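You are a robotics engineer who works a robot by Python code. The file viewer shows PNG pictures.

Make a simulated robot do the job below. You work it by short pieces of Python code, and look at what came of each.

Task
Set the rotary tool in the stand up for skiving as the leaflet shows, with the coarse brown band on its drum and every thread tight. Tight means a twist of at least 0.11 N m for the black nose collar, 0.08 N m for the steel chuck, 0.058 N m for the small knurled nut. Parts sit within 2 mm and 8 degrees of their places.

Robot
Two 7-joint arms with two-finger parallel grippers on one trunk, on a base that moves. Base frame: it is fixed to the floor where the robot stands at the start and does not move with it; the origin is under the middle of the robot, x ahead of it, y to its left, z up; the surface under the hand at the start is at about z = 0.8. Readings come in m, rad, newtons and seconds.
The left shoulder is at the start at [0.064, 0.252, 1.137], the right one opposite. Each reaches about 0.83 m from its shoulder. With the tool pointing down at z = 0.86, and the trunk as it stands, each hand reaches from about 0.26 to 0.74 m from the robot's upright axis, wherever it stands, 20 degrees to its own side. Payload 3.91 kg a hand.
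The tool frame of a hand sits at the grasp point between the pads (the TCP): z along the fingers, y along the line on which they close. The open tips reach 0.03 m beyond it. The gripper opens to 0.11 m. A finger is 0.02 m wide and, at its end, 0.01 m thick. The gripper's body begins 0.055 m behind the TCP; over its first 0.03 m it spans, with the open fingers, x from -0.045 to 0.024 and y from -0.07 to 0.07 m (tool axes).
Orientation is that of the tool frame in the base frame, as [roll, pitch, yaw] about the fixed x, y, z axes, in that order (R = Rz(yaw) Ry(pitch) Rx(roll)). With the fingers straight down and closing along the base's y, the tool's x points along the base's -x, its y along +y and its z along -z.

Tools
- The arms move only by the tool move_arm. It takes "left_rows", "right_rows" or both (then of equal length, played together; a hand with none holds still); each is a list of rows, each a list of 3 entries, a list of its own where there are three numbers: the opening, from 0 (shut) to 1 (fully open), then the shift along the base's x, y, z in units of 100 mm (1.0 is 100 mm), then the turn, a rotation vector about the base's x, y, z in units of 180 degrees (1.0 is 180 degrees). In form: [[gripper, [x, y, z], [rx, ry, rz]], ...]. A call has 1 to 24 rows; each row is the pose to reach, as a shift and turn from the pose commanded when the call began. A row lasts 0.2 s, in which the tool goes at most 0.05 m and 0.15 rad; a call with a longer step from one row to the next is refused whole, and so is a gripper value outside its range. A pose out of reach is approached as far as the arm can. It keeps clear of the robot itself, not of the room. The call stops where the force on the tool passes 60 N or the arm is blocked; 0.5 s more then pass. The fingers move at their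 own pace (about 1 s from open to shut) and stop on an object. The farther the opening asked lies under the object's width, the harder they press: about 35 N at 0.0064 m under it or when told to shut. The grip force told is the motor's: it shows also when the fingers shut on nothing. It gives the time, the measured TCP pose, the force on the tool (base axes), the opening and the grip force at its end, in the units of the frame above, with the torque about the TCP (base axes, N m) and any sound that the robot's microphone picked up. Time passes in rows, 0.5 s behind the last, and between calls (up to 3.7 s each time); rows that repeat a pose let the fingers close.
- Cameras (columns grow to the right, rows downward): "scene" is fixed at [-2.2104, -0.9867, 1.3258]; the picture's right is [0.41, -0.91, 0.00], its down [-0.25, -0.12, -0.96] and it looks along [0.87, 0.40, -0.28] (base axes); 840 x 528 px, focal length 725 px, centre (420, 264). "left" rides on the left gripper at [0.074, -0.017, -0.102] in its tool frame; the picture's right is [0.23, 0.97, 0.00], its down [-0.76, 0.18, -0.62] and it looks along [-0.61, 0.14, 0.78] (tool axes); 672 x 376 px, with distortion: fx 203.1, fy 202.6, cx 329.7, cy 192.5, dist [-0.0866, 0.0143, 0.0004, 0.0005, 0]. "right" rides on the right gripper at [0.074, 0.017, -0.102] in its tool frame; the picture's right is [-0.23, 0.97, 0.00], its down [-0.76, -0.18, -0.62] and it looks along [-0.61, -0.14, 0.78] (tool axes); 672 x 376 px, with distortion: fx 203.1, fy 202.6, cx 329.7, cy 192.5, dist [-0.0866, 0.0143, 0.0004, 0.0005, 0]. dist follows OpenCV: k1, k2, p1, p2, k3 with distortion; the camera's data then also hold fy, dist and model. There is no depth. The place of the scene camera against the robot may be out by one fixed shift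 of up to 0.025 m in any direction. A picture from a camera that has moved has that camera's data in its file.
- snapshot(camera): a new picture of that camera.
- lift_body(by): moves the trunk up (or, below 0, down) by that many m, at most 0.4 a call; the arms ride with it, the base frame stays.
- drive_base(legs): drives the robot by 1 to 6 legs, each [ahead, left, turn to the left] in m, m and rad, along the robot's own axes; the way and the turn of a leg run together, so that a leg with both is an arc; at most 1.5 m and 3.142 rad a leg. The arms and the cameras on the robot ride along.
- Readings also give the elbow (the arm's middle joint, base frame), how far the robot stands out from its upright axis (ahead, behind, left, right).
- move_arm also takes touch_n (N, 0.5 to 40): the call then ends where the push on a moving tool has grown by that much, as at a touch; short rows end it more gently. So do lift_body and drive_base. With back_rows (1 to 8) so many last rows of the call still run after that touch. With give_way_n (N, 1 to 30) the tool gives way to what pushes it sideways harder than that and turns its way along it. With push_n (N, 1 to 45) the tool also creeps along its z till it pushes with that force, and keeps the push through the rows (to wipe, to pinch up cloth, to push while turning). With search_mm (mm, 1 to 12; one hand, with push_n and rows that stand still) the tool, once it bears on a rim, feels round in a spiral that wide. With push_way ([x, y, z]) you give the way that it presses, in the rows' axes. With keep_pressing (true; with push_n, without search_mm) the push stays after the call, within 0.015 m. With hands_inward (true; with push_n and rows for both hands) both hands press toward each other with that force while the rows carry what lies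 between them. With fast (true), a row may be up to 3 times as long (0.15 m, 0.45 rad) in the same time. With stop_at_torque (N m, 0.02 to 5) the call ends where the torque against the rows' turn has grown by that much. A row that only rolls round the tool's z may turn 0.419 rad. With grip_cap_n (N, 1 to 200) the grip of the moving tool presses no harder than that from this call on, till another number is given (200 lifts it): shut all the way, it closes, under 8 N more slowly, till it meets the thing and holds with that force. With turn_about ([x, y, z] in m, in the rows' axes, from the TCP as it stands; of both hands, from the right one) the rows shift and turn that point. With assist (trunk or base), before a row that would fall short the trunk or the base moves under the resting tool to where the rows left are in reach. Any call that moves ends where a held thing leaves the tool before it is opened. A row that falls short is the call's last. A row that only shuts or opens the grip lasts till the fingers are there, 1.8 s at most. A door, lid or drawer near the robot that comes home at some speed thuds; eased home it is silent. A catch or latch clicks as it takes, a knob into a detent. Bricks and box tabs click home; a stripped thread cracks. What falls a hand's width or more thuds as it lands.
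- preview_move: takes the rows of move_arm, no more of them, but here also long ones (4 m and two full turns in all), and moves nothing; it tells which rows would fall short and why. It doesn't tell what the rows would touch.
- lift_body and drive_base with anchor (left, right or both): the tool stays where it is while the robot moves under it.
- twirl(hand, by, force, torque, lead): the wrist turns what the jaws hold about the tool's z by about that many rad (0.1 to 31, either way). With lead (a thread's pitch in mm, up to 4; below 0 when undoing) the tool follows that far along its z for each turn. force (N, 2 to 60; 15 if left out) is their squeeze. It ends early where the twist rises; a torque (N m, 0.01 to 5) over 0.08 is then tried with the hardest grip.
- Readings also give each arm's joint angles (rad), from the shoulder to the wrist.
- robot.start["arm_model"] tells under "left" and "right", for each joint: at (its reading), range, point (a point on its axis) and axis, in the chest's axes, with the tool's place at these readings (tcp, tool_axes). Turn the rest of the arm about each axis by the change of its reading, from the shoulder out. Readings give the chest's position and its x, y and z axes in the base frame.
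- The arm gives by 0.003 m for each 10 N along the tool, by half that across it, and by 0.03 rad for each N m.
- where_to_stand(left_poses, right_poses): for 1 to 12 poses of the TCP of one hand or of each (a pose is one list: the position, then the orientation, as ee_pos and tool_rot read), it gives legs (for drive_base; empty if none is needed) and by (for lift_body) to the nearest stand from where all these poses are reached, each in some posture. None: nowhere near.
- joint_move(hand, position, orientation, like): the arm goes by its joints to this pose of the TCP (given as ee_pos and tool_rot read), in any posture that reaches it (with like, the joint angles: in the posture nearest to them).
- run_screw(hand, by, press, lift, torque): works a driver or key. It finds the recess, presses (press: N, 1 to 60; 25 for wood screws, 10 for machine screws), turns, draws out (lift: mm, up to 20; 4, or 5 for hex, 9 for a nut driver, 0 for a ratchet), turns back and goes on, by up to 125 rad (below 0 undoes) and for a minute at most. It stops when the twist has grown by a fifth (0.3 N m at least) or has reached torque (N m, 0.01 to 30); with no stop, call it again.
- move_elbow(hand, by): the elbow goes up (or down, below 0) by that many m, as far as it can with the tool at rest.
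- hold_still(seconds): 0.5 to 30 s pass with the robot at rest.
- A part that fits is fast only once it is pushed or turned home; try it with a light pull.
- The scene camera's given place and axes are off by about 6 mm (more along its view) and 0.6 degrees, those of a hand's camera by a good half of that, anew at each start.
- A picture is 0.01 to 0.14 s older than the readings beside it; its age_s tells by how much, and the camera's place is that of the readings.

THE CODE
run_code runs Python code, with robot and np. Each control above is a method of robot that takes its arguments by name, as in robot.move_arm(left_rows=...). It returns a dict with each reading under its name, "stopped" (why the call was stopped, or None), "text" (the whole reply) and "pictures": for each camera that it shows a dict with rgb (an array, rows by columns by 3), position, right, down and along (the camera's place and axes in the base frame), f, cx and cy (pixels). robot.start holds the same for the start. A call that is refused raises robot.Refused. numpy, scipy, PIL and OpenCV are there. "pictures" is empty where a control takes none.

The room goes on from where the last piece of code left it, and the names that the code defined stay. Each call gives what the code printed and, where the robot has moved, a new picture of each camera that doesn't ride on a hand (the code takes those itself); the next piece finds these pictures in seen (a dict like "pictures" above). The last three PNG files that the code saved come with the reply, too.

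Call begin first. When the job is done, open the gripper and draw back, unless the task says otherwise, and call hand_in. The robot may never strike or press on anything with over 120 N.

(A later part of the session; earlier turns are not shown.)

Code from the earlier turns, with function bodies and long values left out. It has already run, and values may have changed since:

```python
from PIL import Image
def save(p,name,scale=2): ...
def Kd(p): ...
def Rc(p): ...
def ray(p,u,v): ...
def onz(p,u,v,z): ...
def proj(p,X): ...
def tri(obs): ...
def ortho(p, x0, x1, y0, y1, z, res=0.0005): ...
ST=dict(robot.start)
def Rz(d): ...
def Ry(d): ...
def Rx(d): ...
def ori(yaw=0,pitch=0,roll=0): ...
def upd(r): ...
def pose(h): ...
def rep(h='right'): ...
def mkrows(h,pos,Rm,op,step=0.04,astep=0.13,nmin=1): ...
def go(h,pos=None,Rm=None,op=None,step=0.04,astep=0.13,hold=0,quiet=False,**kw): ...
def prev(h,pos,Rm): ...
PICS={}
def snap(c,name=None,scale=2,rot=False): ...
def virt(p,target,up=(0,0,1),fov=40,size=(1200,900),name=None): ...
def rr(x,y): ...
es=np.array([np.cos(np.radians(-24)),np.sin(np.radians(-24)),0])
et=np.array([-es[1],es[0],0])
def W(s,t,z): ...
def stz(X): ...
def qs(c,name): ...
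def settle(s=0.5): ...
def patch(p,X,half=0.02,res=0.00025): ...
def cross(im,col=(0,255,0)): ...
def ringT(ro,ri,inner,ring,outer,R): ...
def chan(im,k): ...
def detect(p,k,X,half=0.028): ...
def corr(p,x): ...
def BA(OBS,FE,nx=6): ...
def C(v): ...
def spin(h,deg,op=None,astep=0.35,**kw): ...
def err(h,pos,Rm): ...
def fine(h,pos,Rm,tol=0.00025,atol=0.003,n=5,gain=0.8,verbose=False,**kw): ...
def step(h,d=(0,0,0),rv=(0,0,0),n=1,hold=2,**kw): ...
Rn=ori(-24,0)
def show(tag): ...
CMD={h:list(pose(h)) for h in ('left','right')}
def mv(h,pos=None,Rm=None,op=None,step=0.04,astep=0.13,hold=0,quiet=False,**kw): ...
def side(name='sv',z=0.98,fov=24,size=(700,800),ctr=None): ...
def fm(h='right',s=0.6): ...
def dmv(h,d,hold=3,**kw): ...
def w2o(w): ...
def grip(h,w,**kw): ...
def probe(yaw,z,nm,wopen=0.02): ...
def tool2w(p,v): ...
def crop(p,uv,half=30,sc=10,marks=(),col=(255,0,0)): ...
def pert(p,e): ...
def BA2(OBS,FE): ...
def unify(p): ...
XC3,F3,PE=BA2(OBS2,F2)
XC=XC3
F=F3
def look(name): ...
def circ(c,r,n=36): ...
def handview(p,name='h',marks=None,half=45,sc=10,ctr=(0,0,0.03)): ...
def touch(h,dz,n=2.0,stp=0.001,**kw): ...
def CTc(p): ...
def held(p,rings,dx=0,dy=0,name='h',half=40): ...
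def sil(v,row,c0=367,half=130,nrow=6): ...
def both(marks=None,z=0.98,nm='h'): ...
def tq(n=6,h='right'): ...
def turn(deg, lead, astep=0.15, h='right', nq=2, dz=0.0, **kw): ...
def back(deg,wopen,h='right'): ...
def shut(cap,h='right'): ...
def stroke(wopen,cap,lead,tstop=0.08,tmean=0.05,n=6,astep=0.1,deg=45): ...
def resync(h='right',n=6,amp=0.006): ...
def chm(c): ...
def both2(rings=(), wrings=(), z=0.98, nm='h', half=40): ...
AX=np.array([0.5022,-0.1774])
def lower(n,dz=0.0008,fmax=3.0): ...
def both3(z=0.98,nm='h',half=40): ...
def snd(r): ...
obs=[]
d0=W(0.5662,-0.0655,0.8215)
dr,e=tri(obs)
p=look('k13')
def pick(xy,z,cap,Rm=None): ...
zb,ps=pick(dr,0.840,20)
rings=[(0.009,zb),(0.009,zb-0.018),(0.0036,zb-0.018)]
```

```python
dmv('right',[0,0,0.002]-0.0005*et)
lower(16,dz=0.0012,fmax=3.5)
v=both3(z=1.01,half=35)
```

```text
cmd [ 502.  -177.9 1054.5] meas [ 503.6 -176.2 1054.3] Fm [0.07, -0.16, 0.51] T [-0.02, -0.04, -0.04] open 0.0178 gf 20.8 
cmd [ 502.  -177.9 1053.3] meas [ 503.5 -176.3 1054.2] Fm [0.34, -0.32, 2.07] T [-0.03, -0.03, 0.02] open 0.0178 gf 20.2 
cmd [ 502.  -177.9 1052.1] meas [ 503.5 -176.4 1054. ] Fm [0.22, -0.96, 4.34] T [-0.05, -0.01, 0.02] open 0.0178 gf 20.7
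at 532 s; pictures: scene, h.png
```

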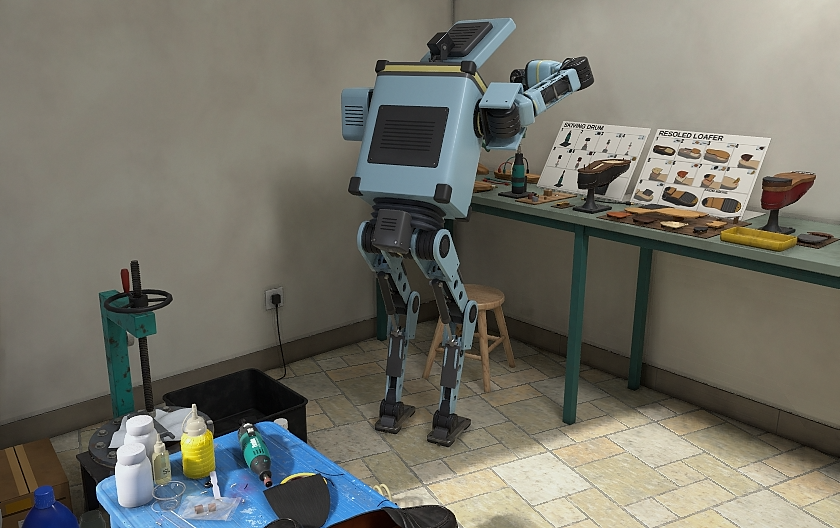

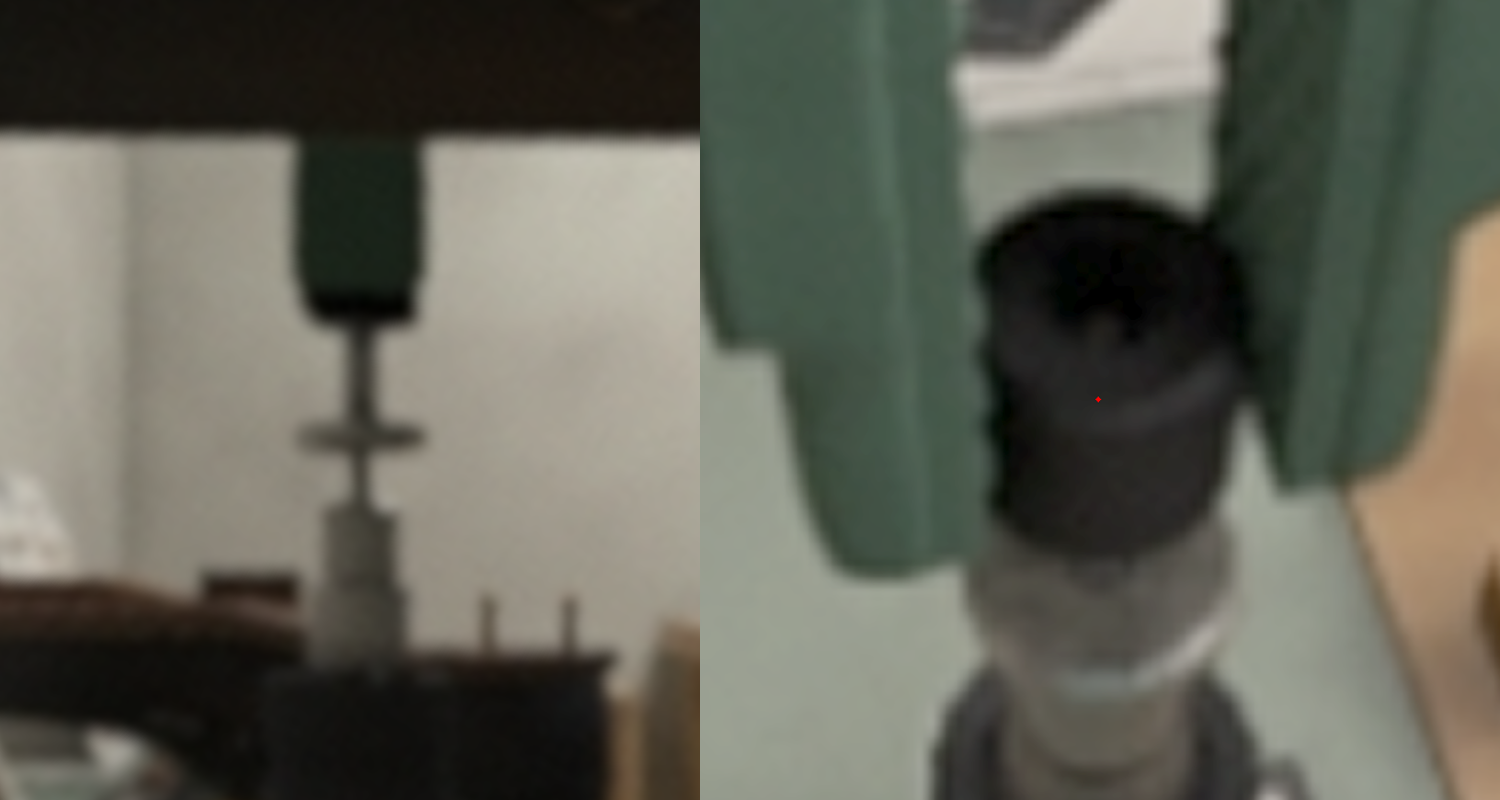

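```python
dmv('right',[0,0,0.005]-0.0002*et)
v=both2(rings=[(0.009,zb)],wrings=[(0.0105,1.003)],z=1.01,half=35,nm='m')
lower(20,dz=0.0012,fmax=3.5)
v=both3(z=1.01,half=35)
```

```text
cmd [ 501.9 -178.  1057.1] meas [ 501.2 -176.6 1055.4] Fm [0.04, 0.06, -0.09] T [0.01, -0.01, 0.01] open 0.0178 gf 20.8 
cmd [ 501.9 -178.  1055.9] meas [ 501.9 -177.5 1056.7] Fm [-0.02, 0.06, 0.06] T [0.0, 0.01, 0.01] open 0.0178 gf 20.7 
cmd [ 501.9 -178.  1054.7] meas [ 501.4 -177.7 1055.5] Fm [0.16, -0.09, 0.27] T [0.03, -0.04, 0.03] open 0.0178 gf 21.2 
cmd [ 501.9 -178.  1053.5] meas [ 503.3 -177.7 1054.3] Fm [-0.06, -0.18, 0.71] T [0.01, -0.02, 0.02] open 0.0178 gf 19.5 
cmd [ 501.9 -178.  1052.3] meas [ 502.8 -178.6 1051.8] Fm [0.21, 0.06, 0.04] T [0.0, 0.01, 0.03] open 0.0178 gf 20.2 
cmd [ 501.9 -178.  1051.1] meas [ 502.5 -177.6 1051.3] Fm [-0.07, 0.15, 0.02] T [0.0, 0.01, 0.02] open 0.0178 gf 20.0 
cmd [ 501.9 -178.  1049.9] meas [ 502.3 -177.7 1049.9] Fm [0.04, -0.09, -0.44] T [-0.03, -0.02, 0.0] open 0.0178 gf 19.8 
cmd [ 501.9 -178.  1048.7] meas [ 501.1 -177.8 1048.1] Fm [0.32, -0.22, 0.14] T [0.02, 0.0, 0.0] open 0.0178 gf 19.8 
cmd [ 501.9 -178.  1047.5] meas [ 503.6 -178.3 1048.5] Fm [-0.2, -0.12, -0.08] T [0.0, -0.02, 0.04] open 0.0178 gf 20.5 
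cmd [ 501.9 -178.  1046.3] meas [ 502.6 -176.9 1046. ] Fm [-0.12, 0.12, 0.11] T [-0.01, -0.01, 0.0] open 0.0178 gf 20.0 
cmd [ 501.9 -178.  1045.1] meas [ 502.5 -177.6 1044. ] Fm [0.16, -0.43, 0.01] T [0.0, -0.04, -0.03] open 0.0178 gf 20.6 
cmd [ 501.9 -178.  1043.9] meas [ 504.6 -178.2 1043.3] Fm [-0.29, -0.08, -0.33] T [0.03, -0.04, 0.01] open 0.0178 gf 20.3 
cmd [ 501.9 -178.  1042.7] meas [ 502.4 -178.1 1043.6] Fm [0.25, 0.15, 0.02] T [-0.04, 0.0, 0.04] open 0.0178 gf 19.9 
cmd [ 501.9 -178.  1041.5] meas [ 502.8 -177.7 1040.6] Fm [0.22, -0.18, -0.09] T [0.01, 0.02, -0.01] open 0.0178 gf 20.1 
cmd [ 501.9 -178.  1040.3] meas [ 502.8 -177.1 1039.7] Fm [-0.15, -0.11, 0.06] T [0.0, -0.01, 0.02] open 0.0178 gf 20.5 
cmd [ 501.9 -178.  1039.1] meas [ 502.2 -178.3 1037.8] Fm [0.03, -0.24, -0.12] T [-0.02, 0.02, 0.05] open 0.0178 gf 20.3 
cmd [ 501.9 -178.  1037.9] meas [ 502.2 -176.7 1037.7] Fm [0.57, 0.19, 0.78] T [0.01, 0.01, 0.02] open 0.0178 gf 19.6 
cmd [ 501.9 -178.  1036.7] meas [ 502.2 -176.7 1037.7] Fm [-0.54, -0.26, 2.41] T [0.0, -0.02, 0.02] open 0.0178 gf 20.5 
cmd [ 501.9 -178.  1035.5] meas [ 502.1 -176.7 1037.7] Fm [-0.01, -0.4, 4.61] T [-0.01, -0.01, 0.05] open 0.0178 gf 20.5
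at 549 s; pictures: scene, m.png, h.png
```

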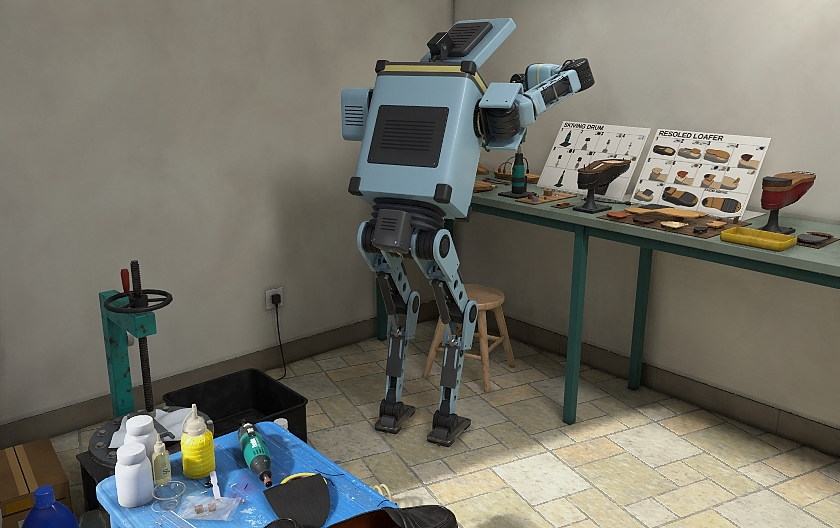

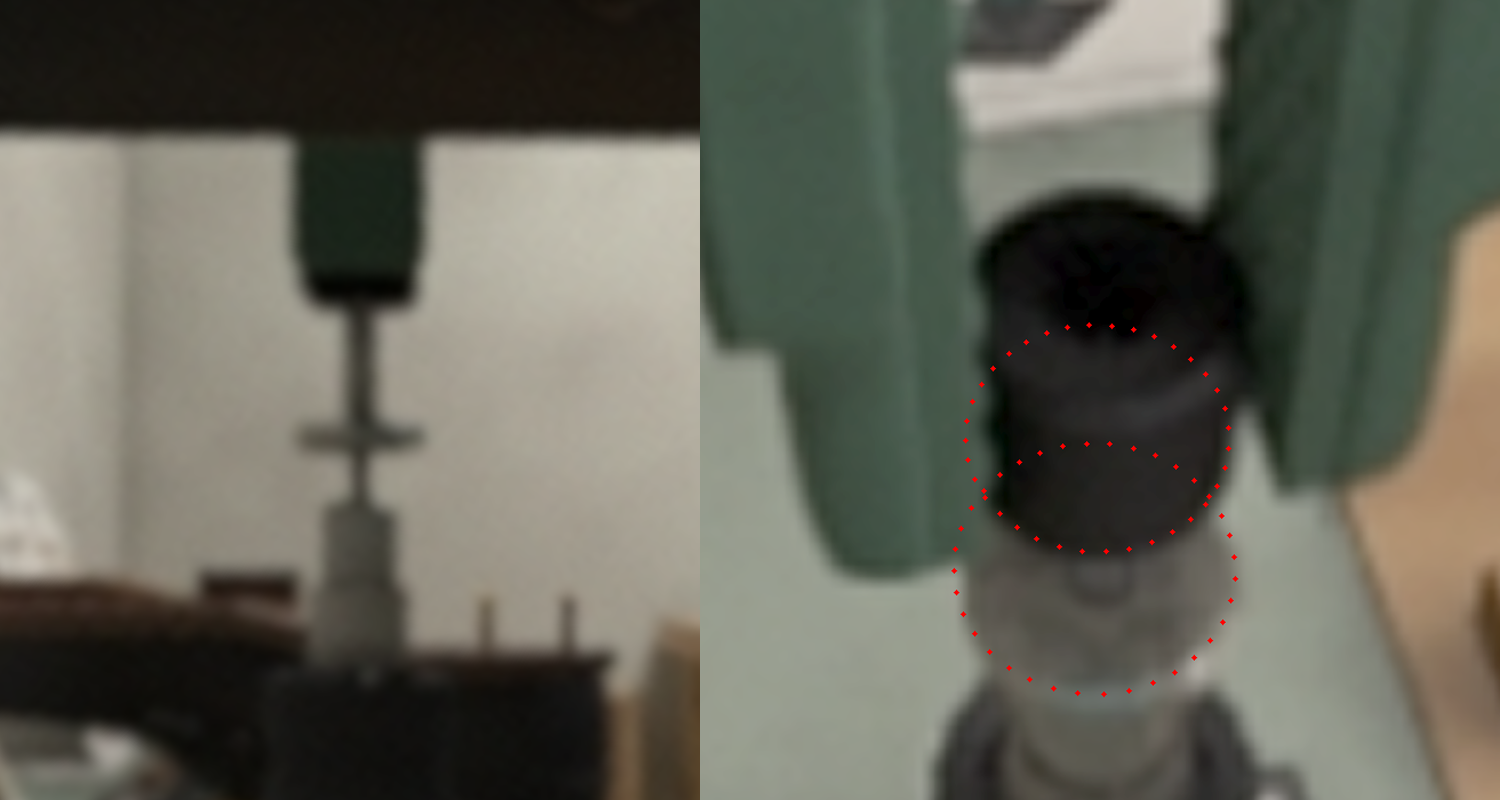

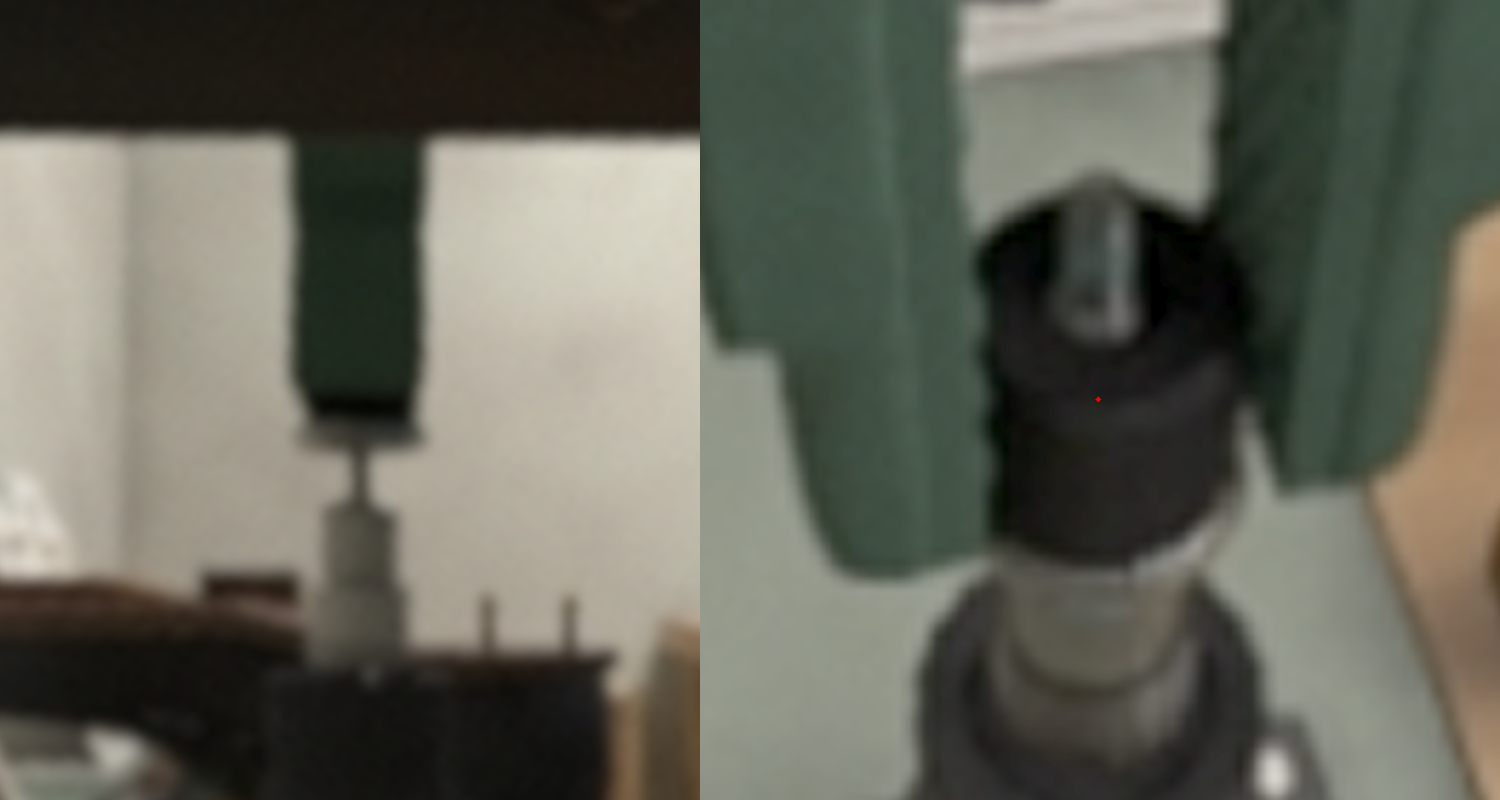

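```python
def home(fmax=10,pull=True):
    z0=CMD['right'][0][2]
    for i in range(8):
        r=dmv('right',(0,0,-0.0008)); snd(r)
        if r['right_mean force'][2]>fmax: break
    f=r['right_mean force'][2]
    r=dmv('right',(0,0,f/2300))
    if pull:
        zs=pose('right')[0][2]; k=0
        for i in range(3):
            r=dmv('right',(0,0,0.0007)); k+=1
            if r['right_mean force'][2]<-1.5: break
        dmv('right',(0,0,-0.0007*k))
home()
```

```text
cmd [ 501.9 -178.  1034.7] meas [ 502.1 -176.7 1037.7] Fm [0.23, -0.94, 6.63] T [-0.06, 0.01, -0.05] open 0.0178 gf 20.3 
cmd [ 501.9 -178.  1033.9] meas [ 502.1 -176.7 1037.7] Fm [0.23, -0.89, 8.56] T [-0.03, 0.02, -0.03] open 0.0178 gf 20.1 
cmd [ 501.9 -178.  1033.1] meas [ 502.1 -176.7 1037.7] Fm [-0.11, -1.48, 10.52] T [-0.06, 0.06, -0.01] open 0.0178 gf 20.6 
cmd [ 501.9 -178.  1037.7] meas [ 502.2 -176.6 1037.7] Fm [0.13, -0.55, 2.15] T [-0.02, -0.03, 0.02] open 0.0178 gf 20.2 
cmd [ 501.9 -178.  1038.4] meas [ 502.2 -176.6 1037.7] Fm [0.09, 0.3, 0.02] T [-0.05, -0.01, -0.03] open 0.0178 gf 20.2 
cmd [ 501.9 -178.  1039.1] meas [ 501.8 -178.9 1039.4] Fm [-0.25, -0.16, 0.05] T [0.0, 0.0, 0.0] open 0.0178 gf 20.0 
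cmd [ 501.9 -178.  1039.8] meas [ 501.8 -178.9 1039.4] Fm [-0.09, 0.08, 0.03] T [0.0, 0.02, 0.05] open 0.0178 gf 19.5 
cmd [ 501.9 -178.  1037.7] meas [ 502.4 -177.5 1037.5] Fm [-0.32, -0.11, 1.93] T [0.0, 0.0, -0.02] open 0.0178 gf 20.0
at 557 s; pictures: scene
```

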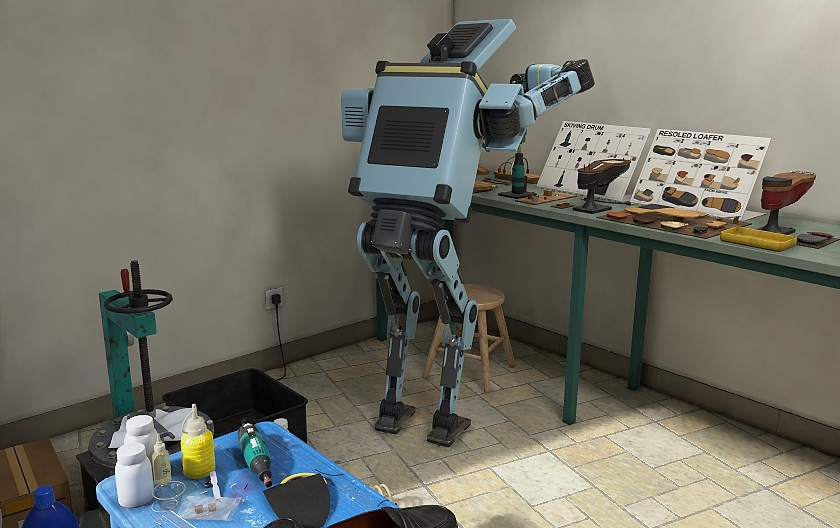

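```python
grip('right',0.033,grip_cap_n=200)
mv('right',[AX[0],AX[1],1.09],Rn,step=0.012,hold=1)
v=both3(z=1.01,nm='m')
obs=[]
d0=np.array([0.4295,-0.2545,0.823])
for vv in ['b2','b3','c2','c3','c4','t1','t2','t5','p0o','p3o']:
    p=pert(corr(PICS[vv],XC),PE[vv]); Y,sc=detect(p,'brown',d0,0.02); print(vv,np.round((Y-d0)*1000,1),round(float(sc),2))
    if sc>0.45: obs.append((p,*proj(p,Y)))
br,e=tri(obs); print(br,stz(br),e)
```

```text
right t 558.6 p [ 0.5024 -0.1769  1.0897] rot [3.14  0.    2.725] F [0.2, 0.1, 0.5] T [-0.01, -0.01, 0.02] open 0.0328 gf 0.1 stop None
b2 [-1.8  0.6  0. ] 0.73
b3 [-1.4  0.4  0. ] 0.71
c2 [1.1 0.4 0. ] 0.68
c3 [-0.9 -0.4  0. ] 0.69
c4 [-0.5 -0.8  0. ] 0.64
t1 [0.2 3.4 0. ] 0.65
t2 [-0.3  2.8  0. ] 0.75
t5 [-0.1  3.3  0. ] 0.64
p0o [-0.1  3.3  0. ] 0.64
p3o [-0.5  2.6  0. ] 0.79
[ 0.4292 -0.2531  0.8187] [ 0.4951 -0.0567  0.8187] [array([0.75, 0.16]), array([ 0.29, -0.53]), array([ 0.23, -0.53]), array([ 0.02, -0.3 ]), array([-0.11, -0.37]), array([-0.32, -0.02]), array([-0.41, -0.12]), array([-0.05,  0.05]), array([ 0.02, -0.07]), array([-0.1 ,  0.04])]
at 559 s; pictures: scene, m.png
```

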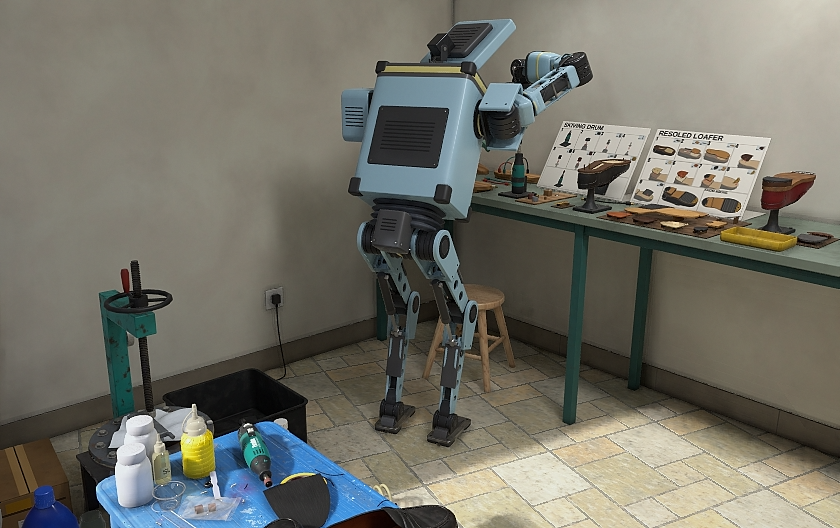

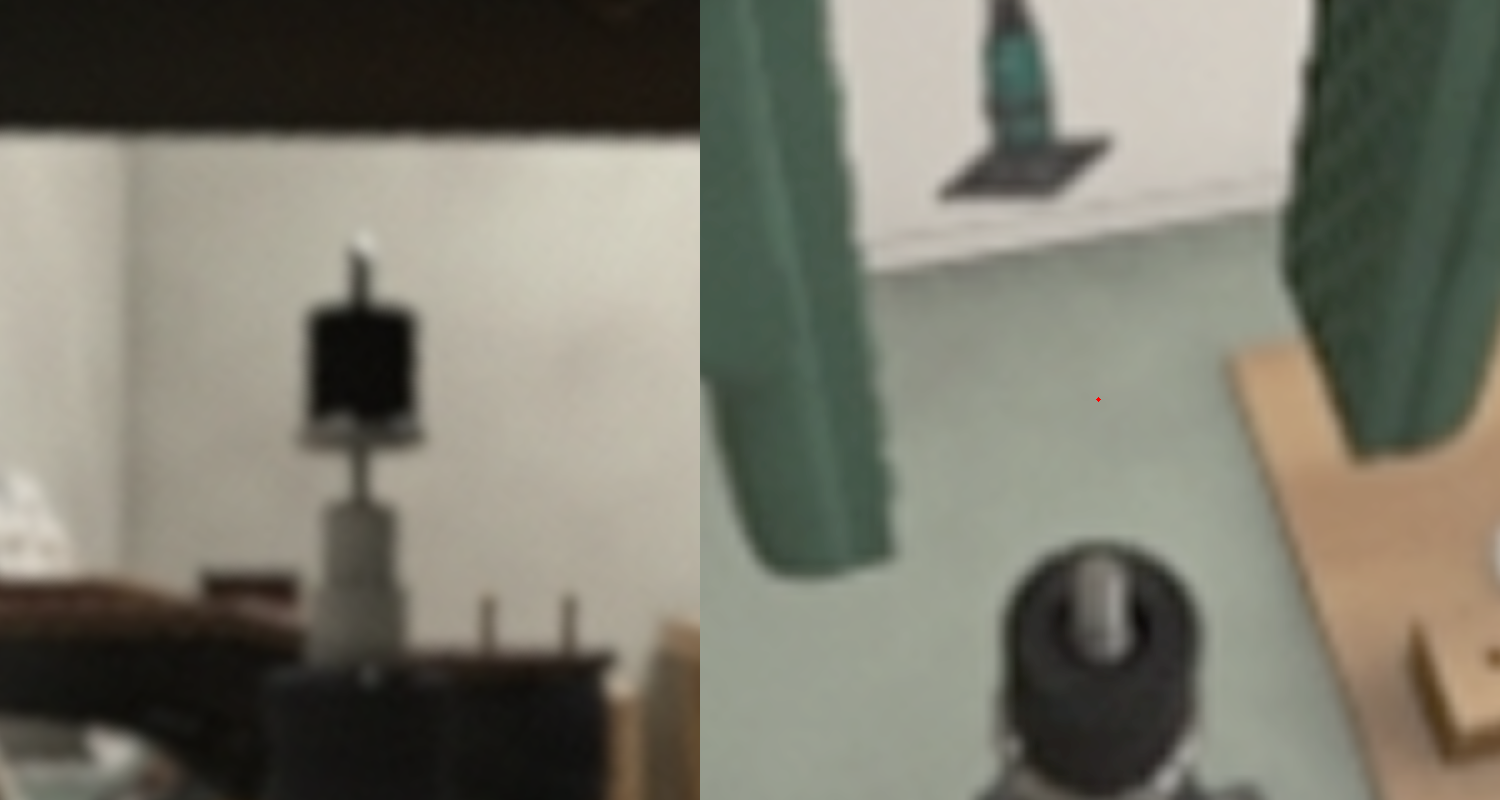

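```python
br=np.array([0.4290,-0.2535,0.822])
mv('right',[br[0],br[1],1.09],Rn,quiet=True)
mv('right',[br[0],br[1],0.94],Rn,hold=1,step=0.03,quiet=True)
mv('right',[br[0],br[1],0.872],Rn,hold=2,step=0.01,touch_n=4)
p=look('k14')
handview(p,marks=np.vstack([circ(br,0.0112),circ([br[0],br[1],0.805],0.0112)]));
save(p,'m.png')
```

```text
right t 564.5 p [ 0.4287 -0.2526  0.8713] rot [3.14  0.    2.725] F [1.0, -0.9, 0.3] T [0.0, -0.02, -0.02] open 0.0328 gf 0.1 stop None
at 565 s; pictures: scene, h.png, m.png
```

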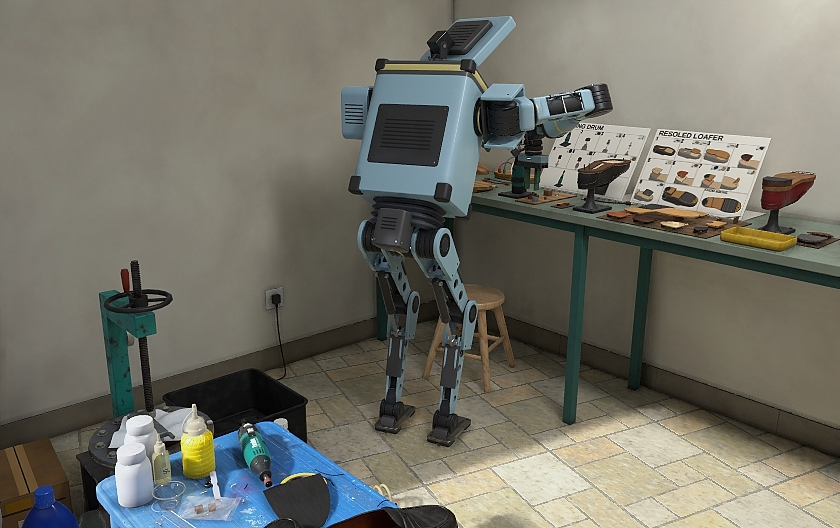

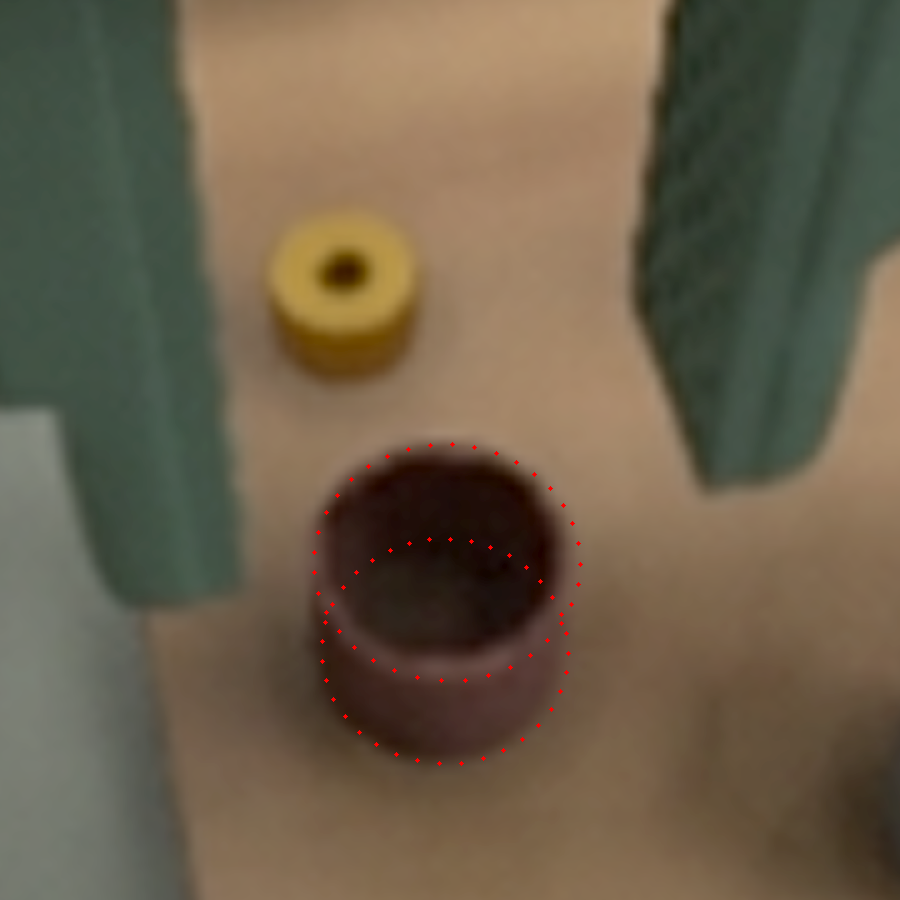

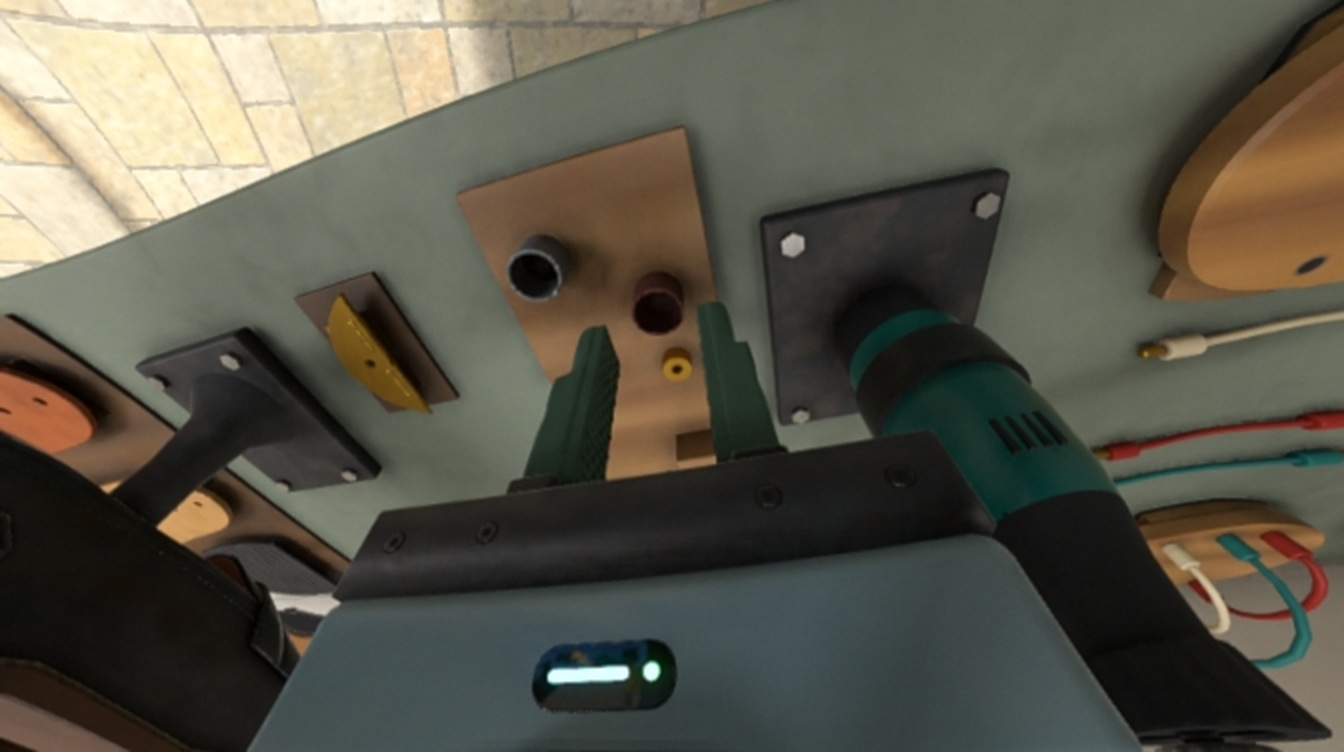

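```python
br=br+0.0004*es+0.0002*et
zb,ps=pick(br,0.840,13); print(zb)
rings=[(0.011,zb),(0.011,zb-0.0175)]
Image.fromarray(np.hstack([held(q,rings,name=None,half=28) for q in ps])).save('m.png')
mv('right',[CMD['right'][0][0],CMD['right'][0][1],1.095],Rn,quiet=True,step=0.03)
AX=np.array([0.5020,-0.1778])
mv('right',[AX[0],AX[1],1.095],Rn,quiet=True)
mv('right',[AX[0],AX[1],1.021+zb+0.004],Rn,step=0.005,hold=2,touch_n=3)
v=both2(rings=[(0.011,zb)],wrings=[(0.0105,1.003),(0.009,1.0205)],z=1.01,half=35)
```

```text
right t 566.4 p [ 0.4304 -0.253   0.8386] rot [3.14  0.    2.725] F [-0.9, -0.4, -0.3] T [-0.03, 0.0, 0.0] open 0.0328 gf 0.1 stop None
shut: open 0.0216 gf 10.5 F [ 0.02  0.13 -0.09] j7 -1.562 meas [ 430.4 -253.   838.6]
right t 570.2 p [ 0.4311 -0.2529  0.8748] rot [-3.141 -0.002  2.725] F [0.4, 0.1, 0.0] T [-0.01, -0.04, 0.03] open 0.0216 gf 10.8 stop None
0.034299999999999886
right t 575.6 p [ 0.5012 -0.1778  1.059 ] rot [-3.14  -0.004  2.723] F [0.1, -0.3, 0.3] T [0.04, 0.02, -0.01] open 0.0216 gf 10.5 stop None
at 576 s; pictures: scene, m.png, h.png
```

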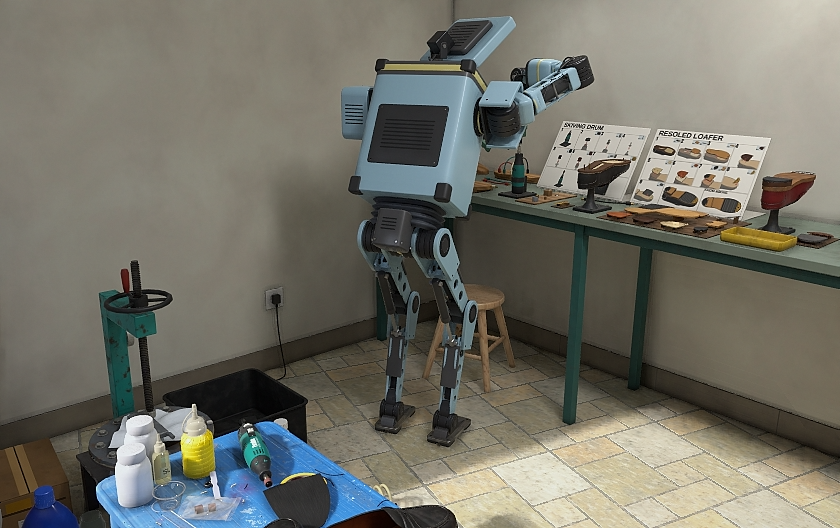

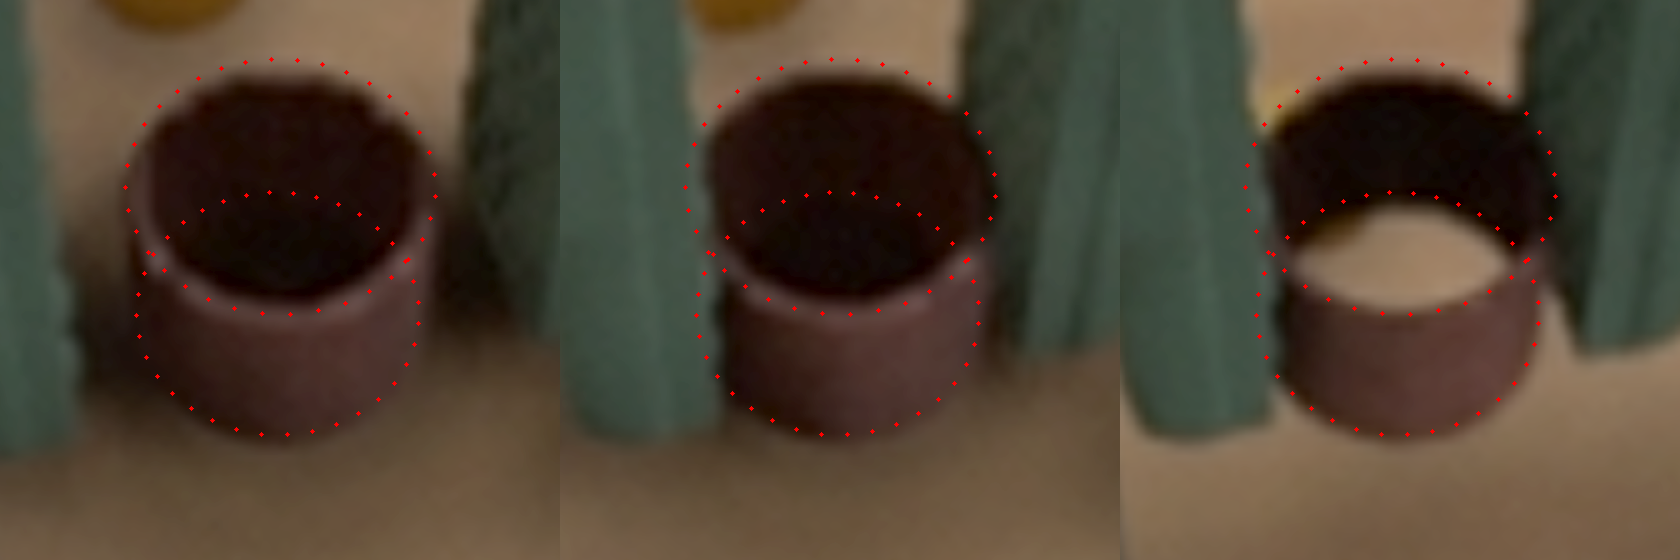

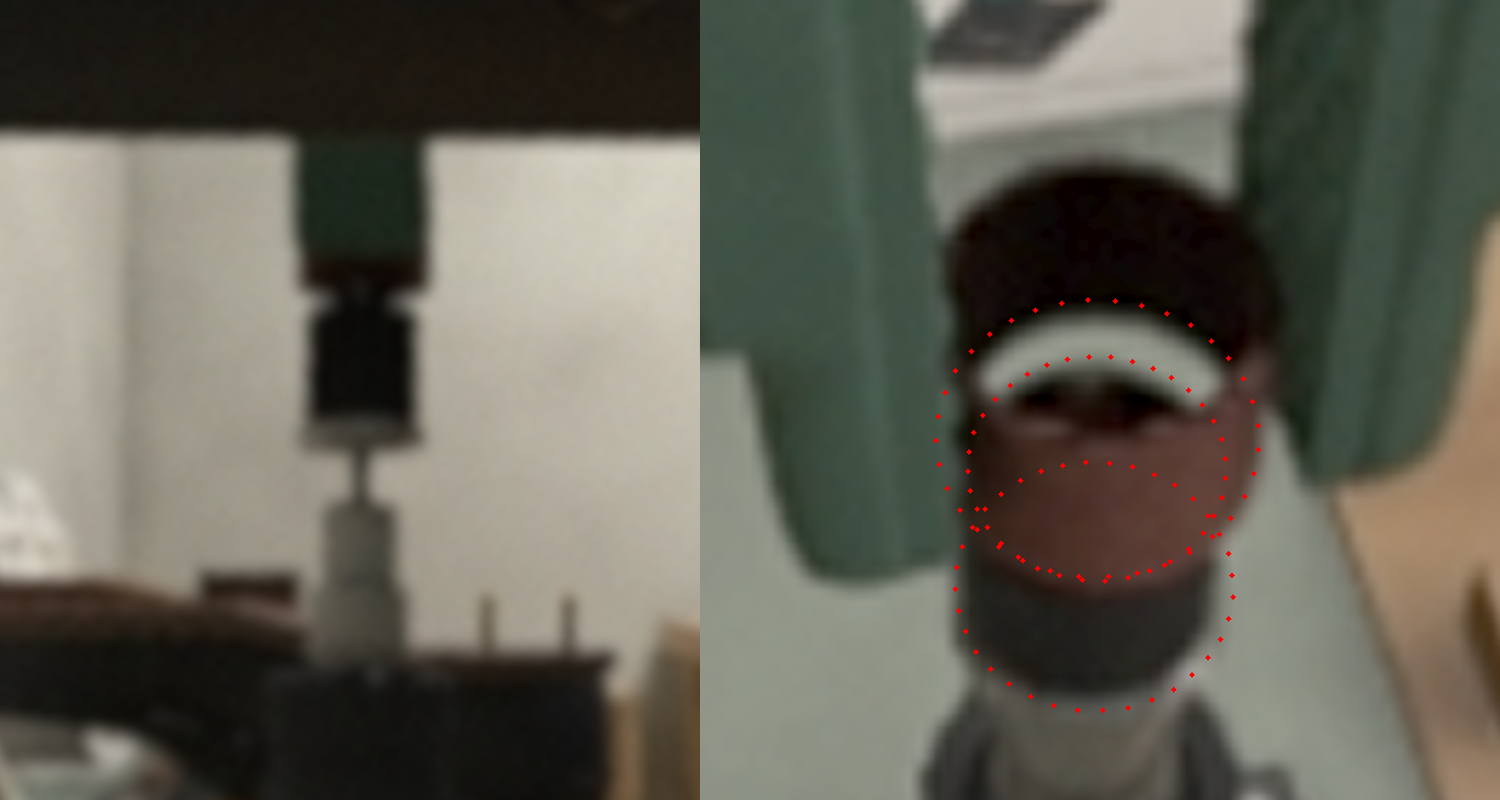

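```python
dmv('right',0.0004*es+0.0004*et)
lower(24,dz=0.001,fmax=2.5)
v=both2(rings=[(0.011,zb)],wrings=[(0.0105,1.003)],z=1.01,half=35)
```

```text
cmd [ 502.5 -177.6 1059.3] meas [ 503.1 -177.  1060. ] Fm [-0.28, -0.04, -0.24] T [0.02, -0.01, -0.05] open 0.0216 gf 10.3 
cmd [ 502.5 -177.6 1058.3] meas [ 502.8 -177.7 1057.7] Fm [0.1, -0.24, 0.07] T [0.02, 0.03, -0.01] open 0.0216 gf 9.9 
cmd [ 502.5 -177.6 1057.3] meas [ 503.3 -178.3 1057.8] Fm [0.18, 0.28, -0.13] T [-0.01, -0.02, -0.02] open 0.0216 gf 10.4 
cmd [ 502.5 -177.6 1056.3] meas [ 502.9 -178.  1055.7] Fm [0.13, -0.19, 0.09] T [-0.01, 0.05, 0.07] open 0.0216 gf 10.8 
cmd [ 502.5 -177.6 1055.3] meas [ 503.  -177.7 1054.7] Fm [0.18, -0.21, 0.08] T [0.04, 0.01, -0.02] open 0.0216 gf 10.8 
cmd [ 502.5 -177.6 1054.3] meas [ 502.2 -178.6 1053.5] Fm [0.15, 0.01, 0.1] T [0.0, 0.04, 0.02] open 0.0216 gf 10.5 
cmd [ 502.5 -177.6 1053.3] meas [ 502.7 -177.7 1052.3] Fm [-0.22, 0.0, -0.37] T [0.0, 0.01, 0.0] open 0.0216 gf 10.7 
cmd [ 502.5 -177.6 1052.3] meas [ 502.3 -177.  1052.7] Fm [0.31, 0.02, -0.08] T [0.02, -0.03, 0.01] open 0.0216 gf 10.8 
cmd [ 502.5 -177.6 1051.3] meas [ 503.1 -179.  1050.7] Fm [0.01, 0.07, 0.16] T [0.02, 0.0, 0.01] open 0.0216 gf 10.7 
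cmd [ 502.5 -177.6 1050.3] meas [ 502.9 -178.9 1050. ] Fm [0.09, -0.04, -0.33] T [0.0, 0.03, 0.01] open 0.0216 gf 11.3 
cmd [ 502.5 -177.6 1049.3] meas [ 502.1 -178.8 1048.3] Fm [0.09, -0.1, 0.03] T [-0.04, 0.03, 0.01] open 0.0216 gf 10.7 
cmd [ 502.5 -177.6 1048.3] meas [ 502.1 -178.7 1047.9] Fm [0.03, 0.29, 0.29] T [-0.02, 0.0, 0.0] open 0.0216 gf 10.4 
cmd [ 502.5 -177.6 1047.3] meas [ 502.4 -178.3 1046.5] Fm [0.16, 0.15, 0.02] T [0.0, -0.01, -0.02] open 0.0216 gf 10.7 
cmd [ 502.5 -177.6 1046.3] meas [ 504.  -177.6 1047.4] Fm [0.05, 0.06, -0.04] T [-0.01, 0.03, 0.01] open 0.0216 gf 10.7 
cmd [ 502.5 -177.6 1045.3] meas [ 502.2 -178.2 1044.2] Fm [-0.1, 0.44, -0.27] T [0.03, 0.01, 0.01] open 0.0216 gf 10.2 
cmd [ 502.5 -177.6 1044.3] meas [ 503.4 -176.9 1043.1] Fm [-0.02, 0.06, -0.04] T [0.02, -0.02, -0.02] open 0.0216 gf 9.8 
cmd [ 502.5 -177.6 1043.3] meas [ 502.7 -177.1 1043.2] Fm [-0.15, 0.11, -0.16] T [-0.02, -0.01, -0.01] open 0.0216 gf 10.7 
cmd [ 502.5 -177.6 1042.3] meas [ 502.7 -177.1 1042.7] Fm [0.14, 0.34, 0.04] T [0.01, 0.0, 0.02] open 0.0216 gf 10.6 
cmd [ 502.5 -177.6 1041.3] meas [ 502.8 -177.8 1042.2] Fm [0.07, -0.19, -0.18] T [0.03, 0.0, -0.02] open 0.0216 gf 10.5 
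cmd [ 502.5 -177.6 1040.3] meas [ 502.1 -177.5 1040.4] Fm [-0.01, -0.11, -0.06] T [0.01, 0.0, 0.02] open 0.0216 gf 10.8 
cmd [ 502.5 -177.6 1039.3] meas [ 503.7 -178.3 1038.6] Fm [-0.22, 0.01, 0.26] T [-0.02, -0.03, -0.02] open 0.0216 gf 10.5 
cmd [ 502.5 -177.6 1038.3] meas [ 504.5 -177.1 1037.5] Fm [-0.05, 0.21, 0.08] T [0.01, 0.0, 0.01] open 0.0216 gf 10.4 
cmd [ 502.5 -177.6 1037.3] meas [ 504.2 -177.  1037. ] Fm [0.12, -0.02, 0.9] T [-0.01, 0.0, 0.01] open 0.0216 gf 10.6 
cmd [ 502.5 -177.6 1036.3] meas [ 501.9 -176.4 1036.8] Fm [0.33, 0.37, 2.68] T [-0.04, -0.01, 0.0] open 0.0216 gf 10.2
at 605 s; pictures: scene, h.png
```

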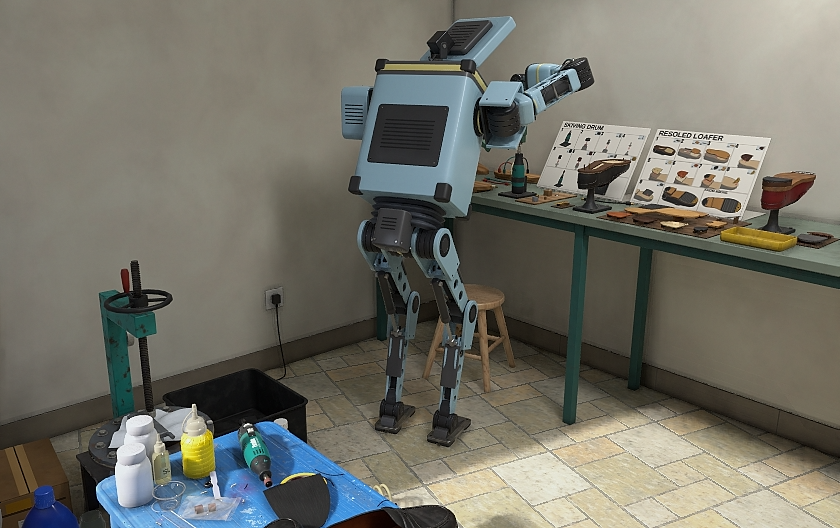

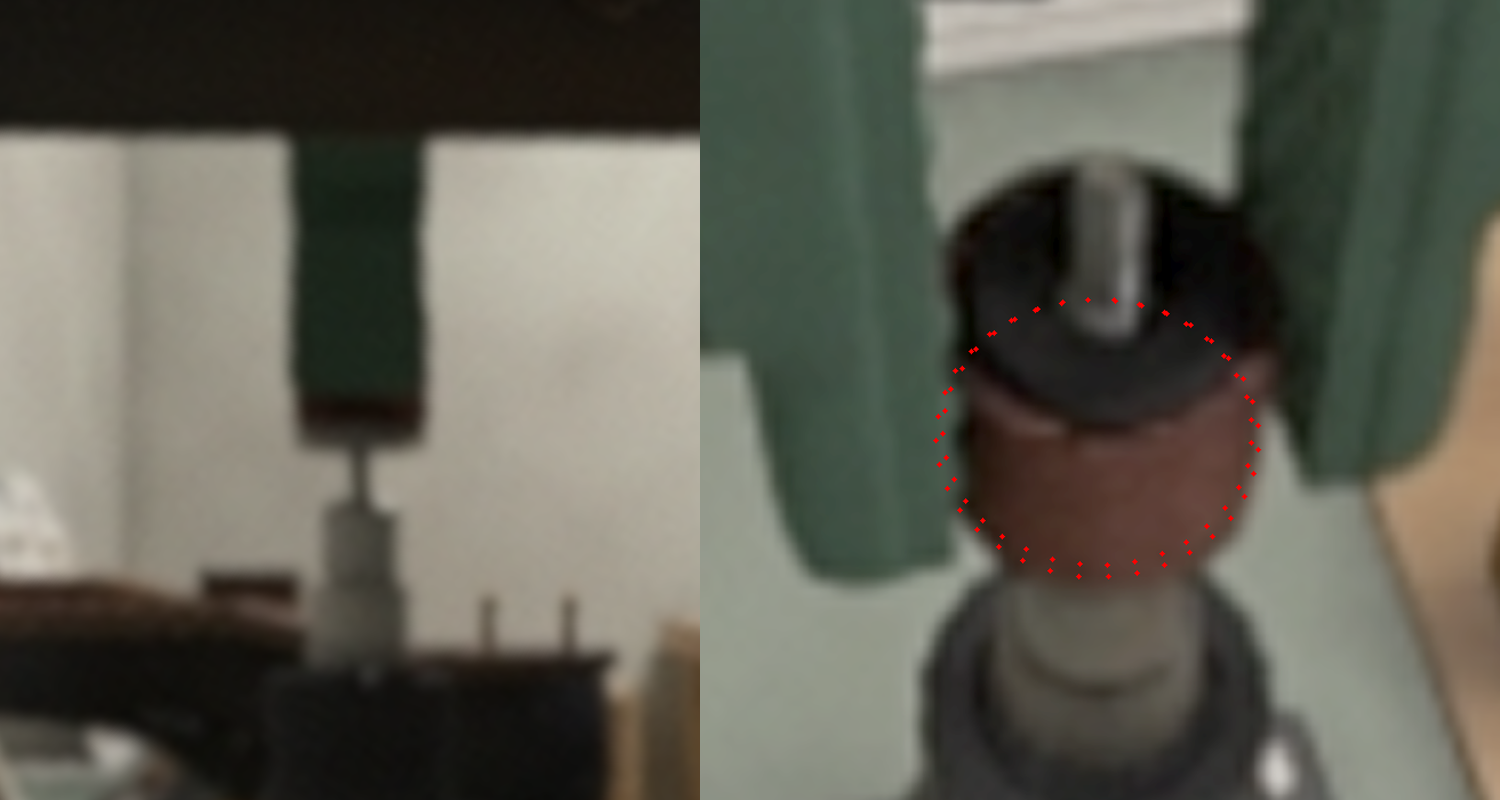

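```python
dmv('right',(0,0,-0.001)); dmv('right',(0,0,0.002))
grip('right',0.033,grip_cap_n=200)
mv('right',[AX[0],AX[1],1.09],Rn,step=0.012,hold=1)
v=both3(z=1.01,nm='m')
wa=F['washer']
grip('right',0.026)
mv('right',[wa[0],wa[1],1.09],Rn,quiet=True)
mv('right',[wa[0],wa[1],0.868],Rn,hold=2,step=0.03)
p=look('k15')
Y,sc=detect(p,'washer',wa,0.02); print((Y-wa)*1000,sc)
handview(p,marks=np.vstack([circ(wa,0.0085),circ(wa,0.0024,12)]));
```

```text
cmd [ 502.5 -177.6 1035.3] meas [ 501.7 -176.3 1036.7] Fm [0.5, -0.04, 4.9] T [-0.04, -0.02, -0.02] open 0.0216 gf 11.0 
cmd [ 502.5 -177.6 1037.3] meas [ 501.7 -176.6 1036.8] Fm [0.14, 0.04, 0.06] T [0.01, -0.02, 0.0] open 0.0216 gf 11.1 
right t 609.6 p [ 0.5026 -0.178   1.0894] rot [-3.14   0.002  2.723] F [0.8, -0.4, -0.2] T [0.0, 0.01, -0.07] open 0.0332 gf 0.0 stop None
right t 613.6 p [ 0.5397 -0.3253  0.8685] rot [-3.14   0.004  2.722] F [1.6, 0.1, 0.2] T [0.0, -0.01, 0.0] open 0.0256 gf 0.1 stop None
[ 0.385  -1.1414  0.    ] 0.9117806
at 614 s; pictures: scene, m.png, h.png
```

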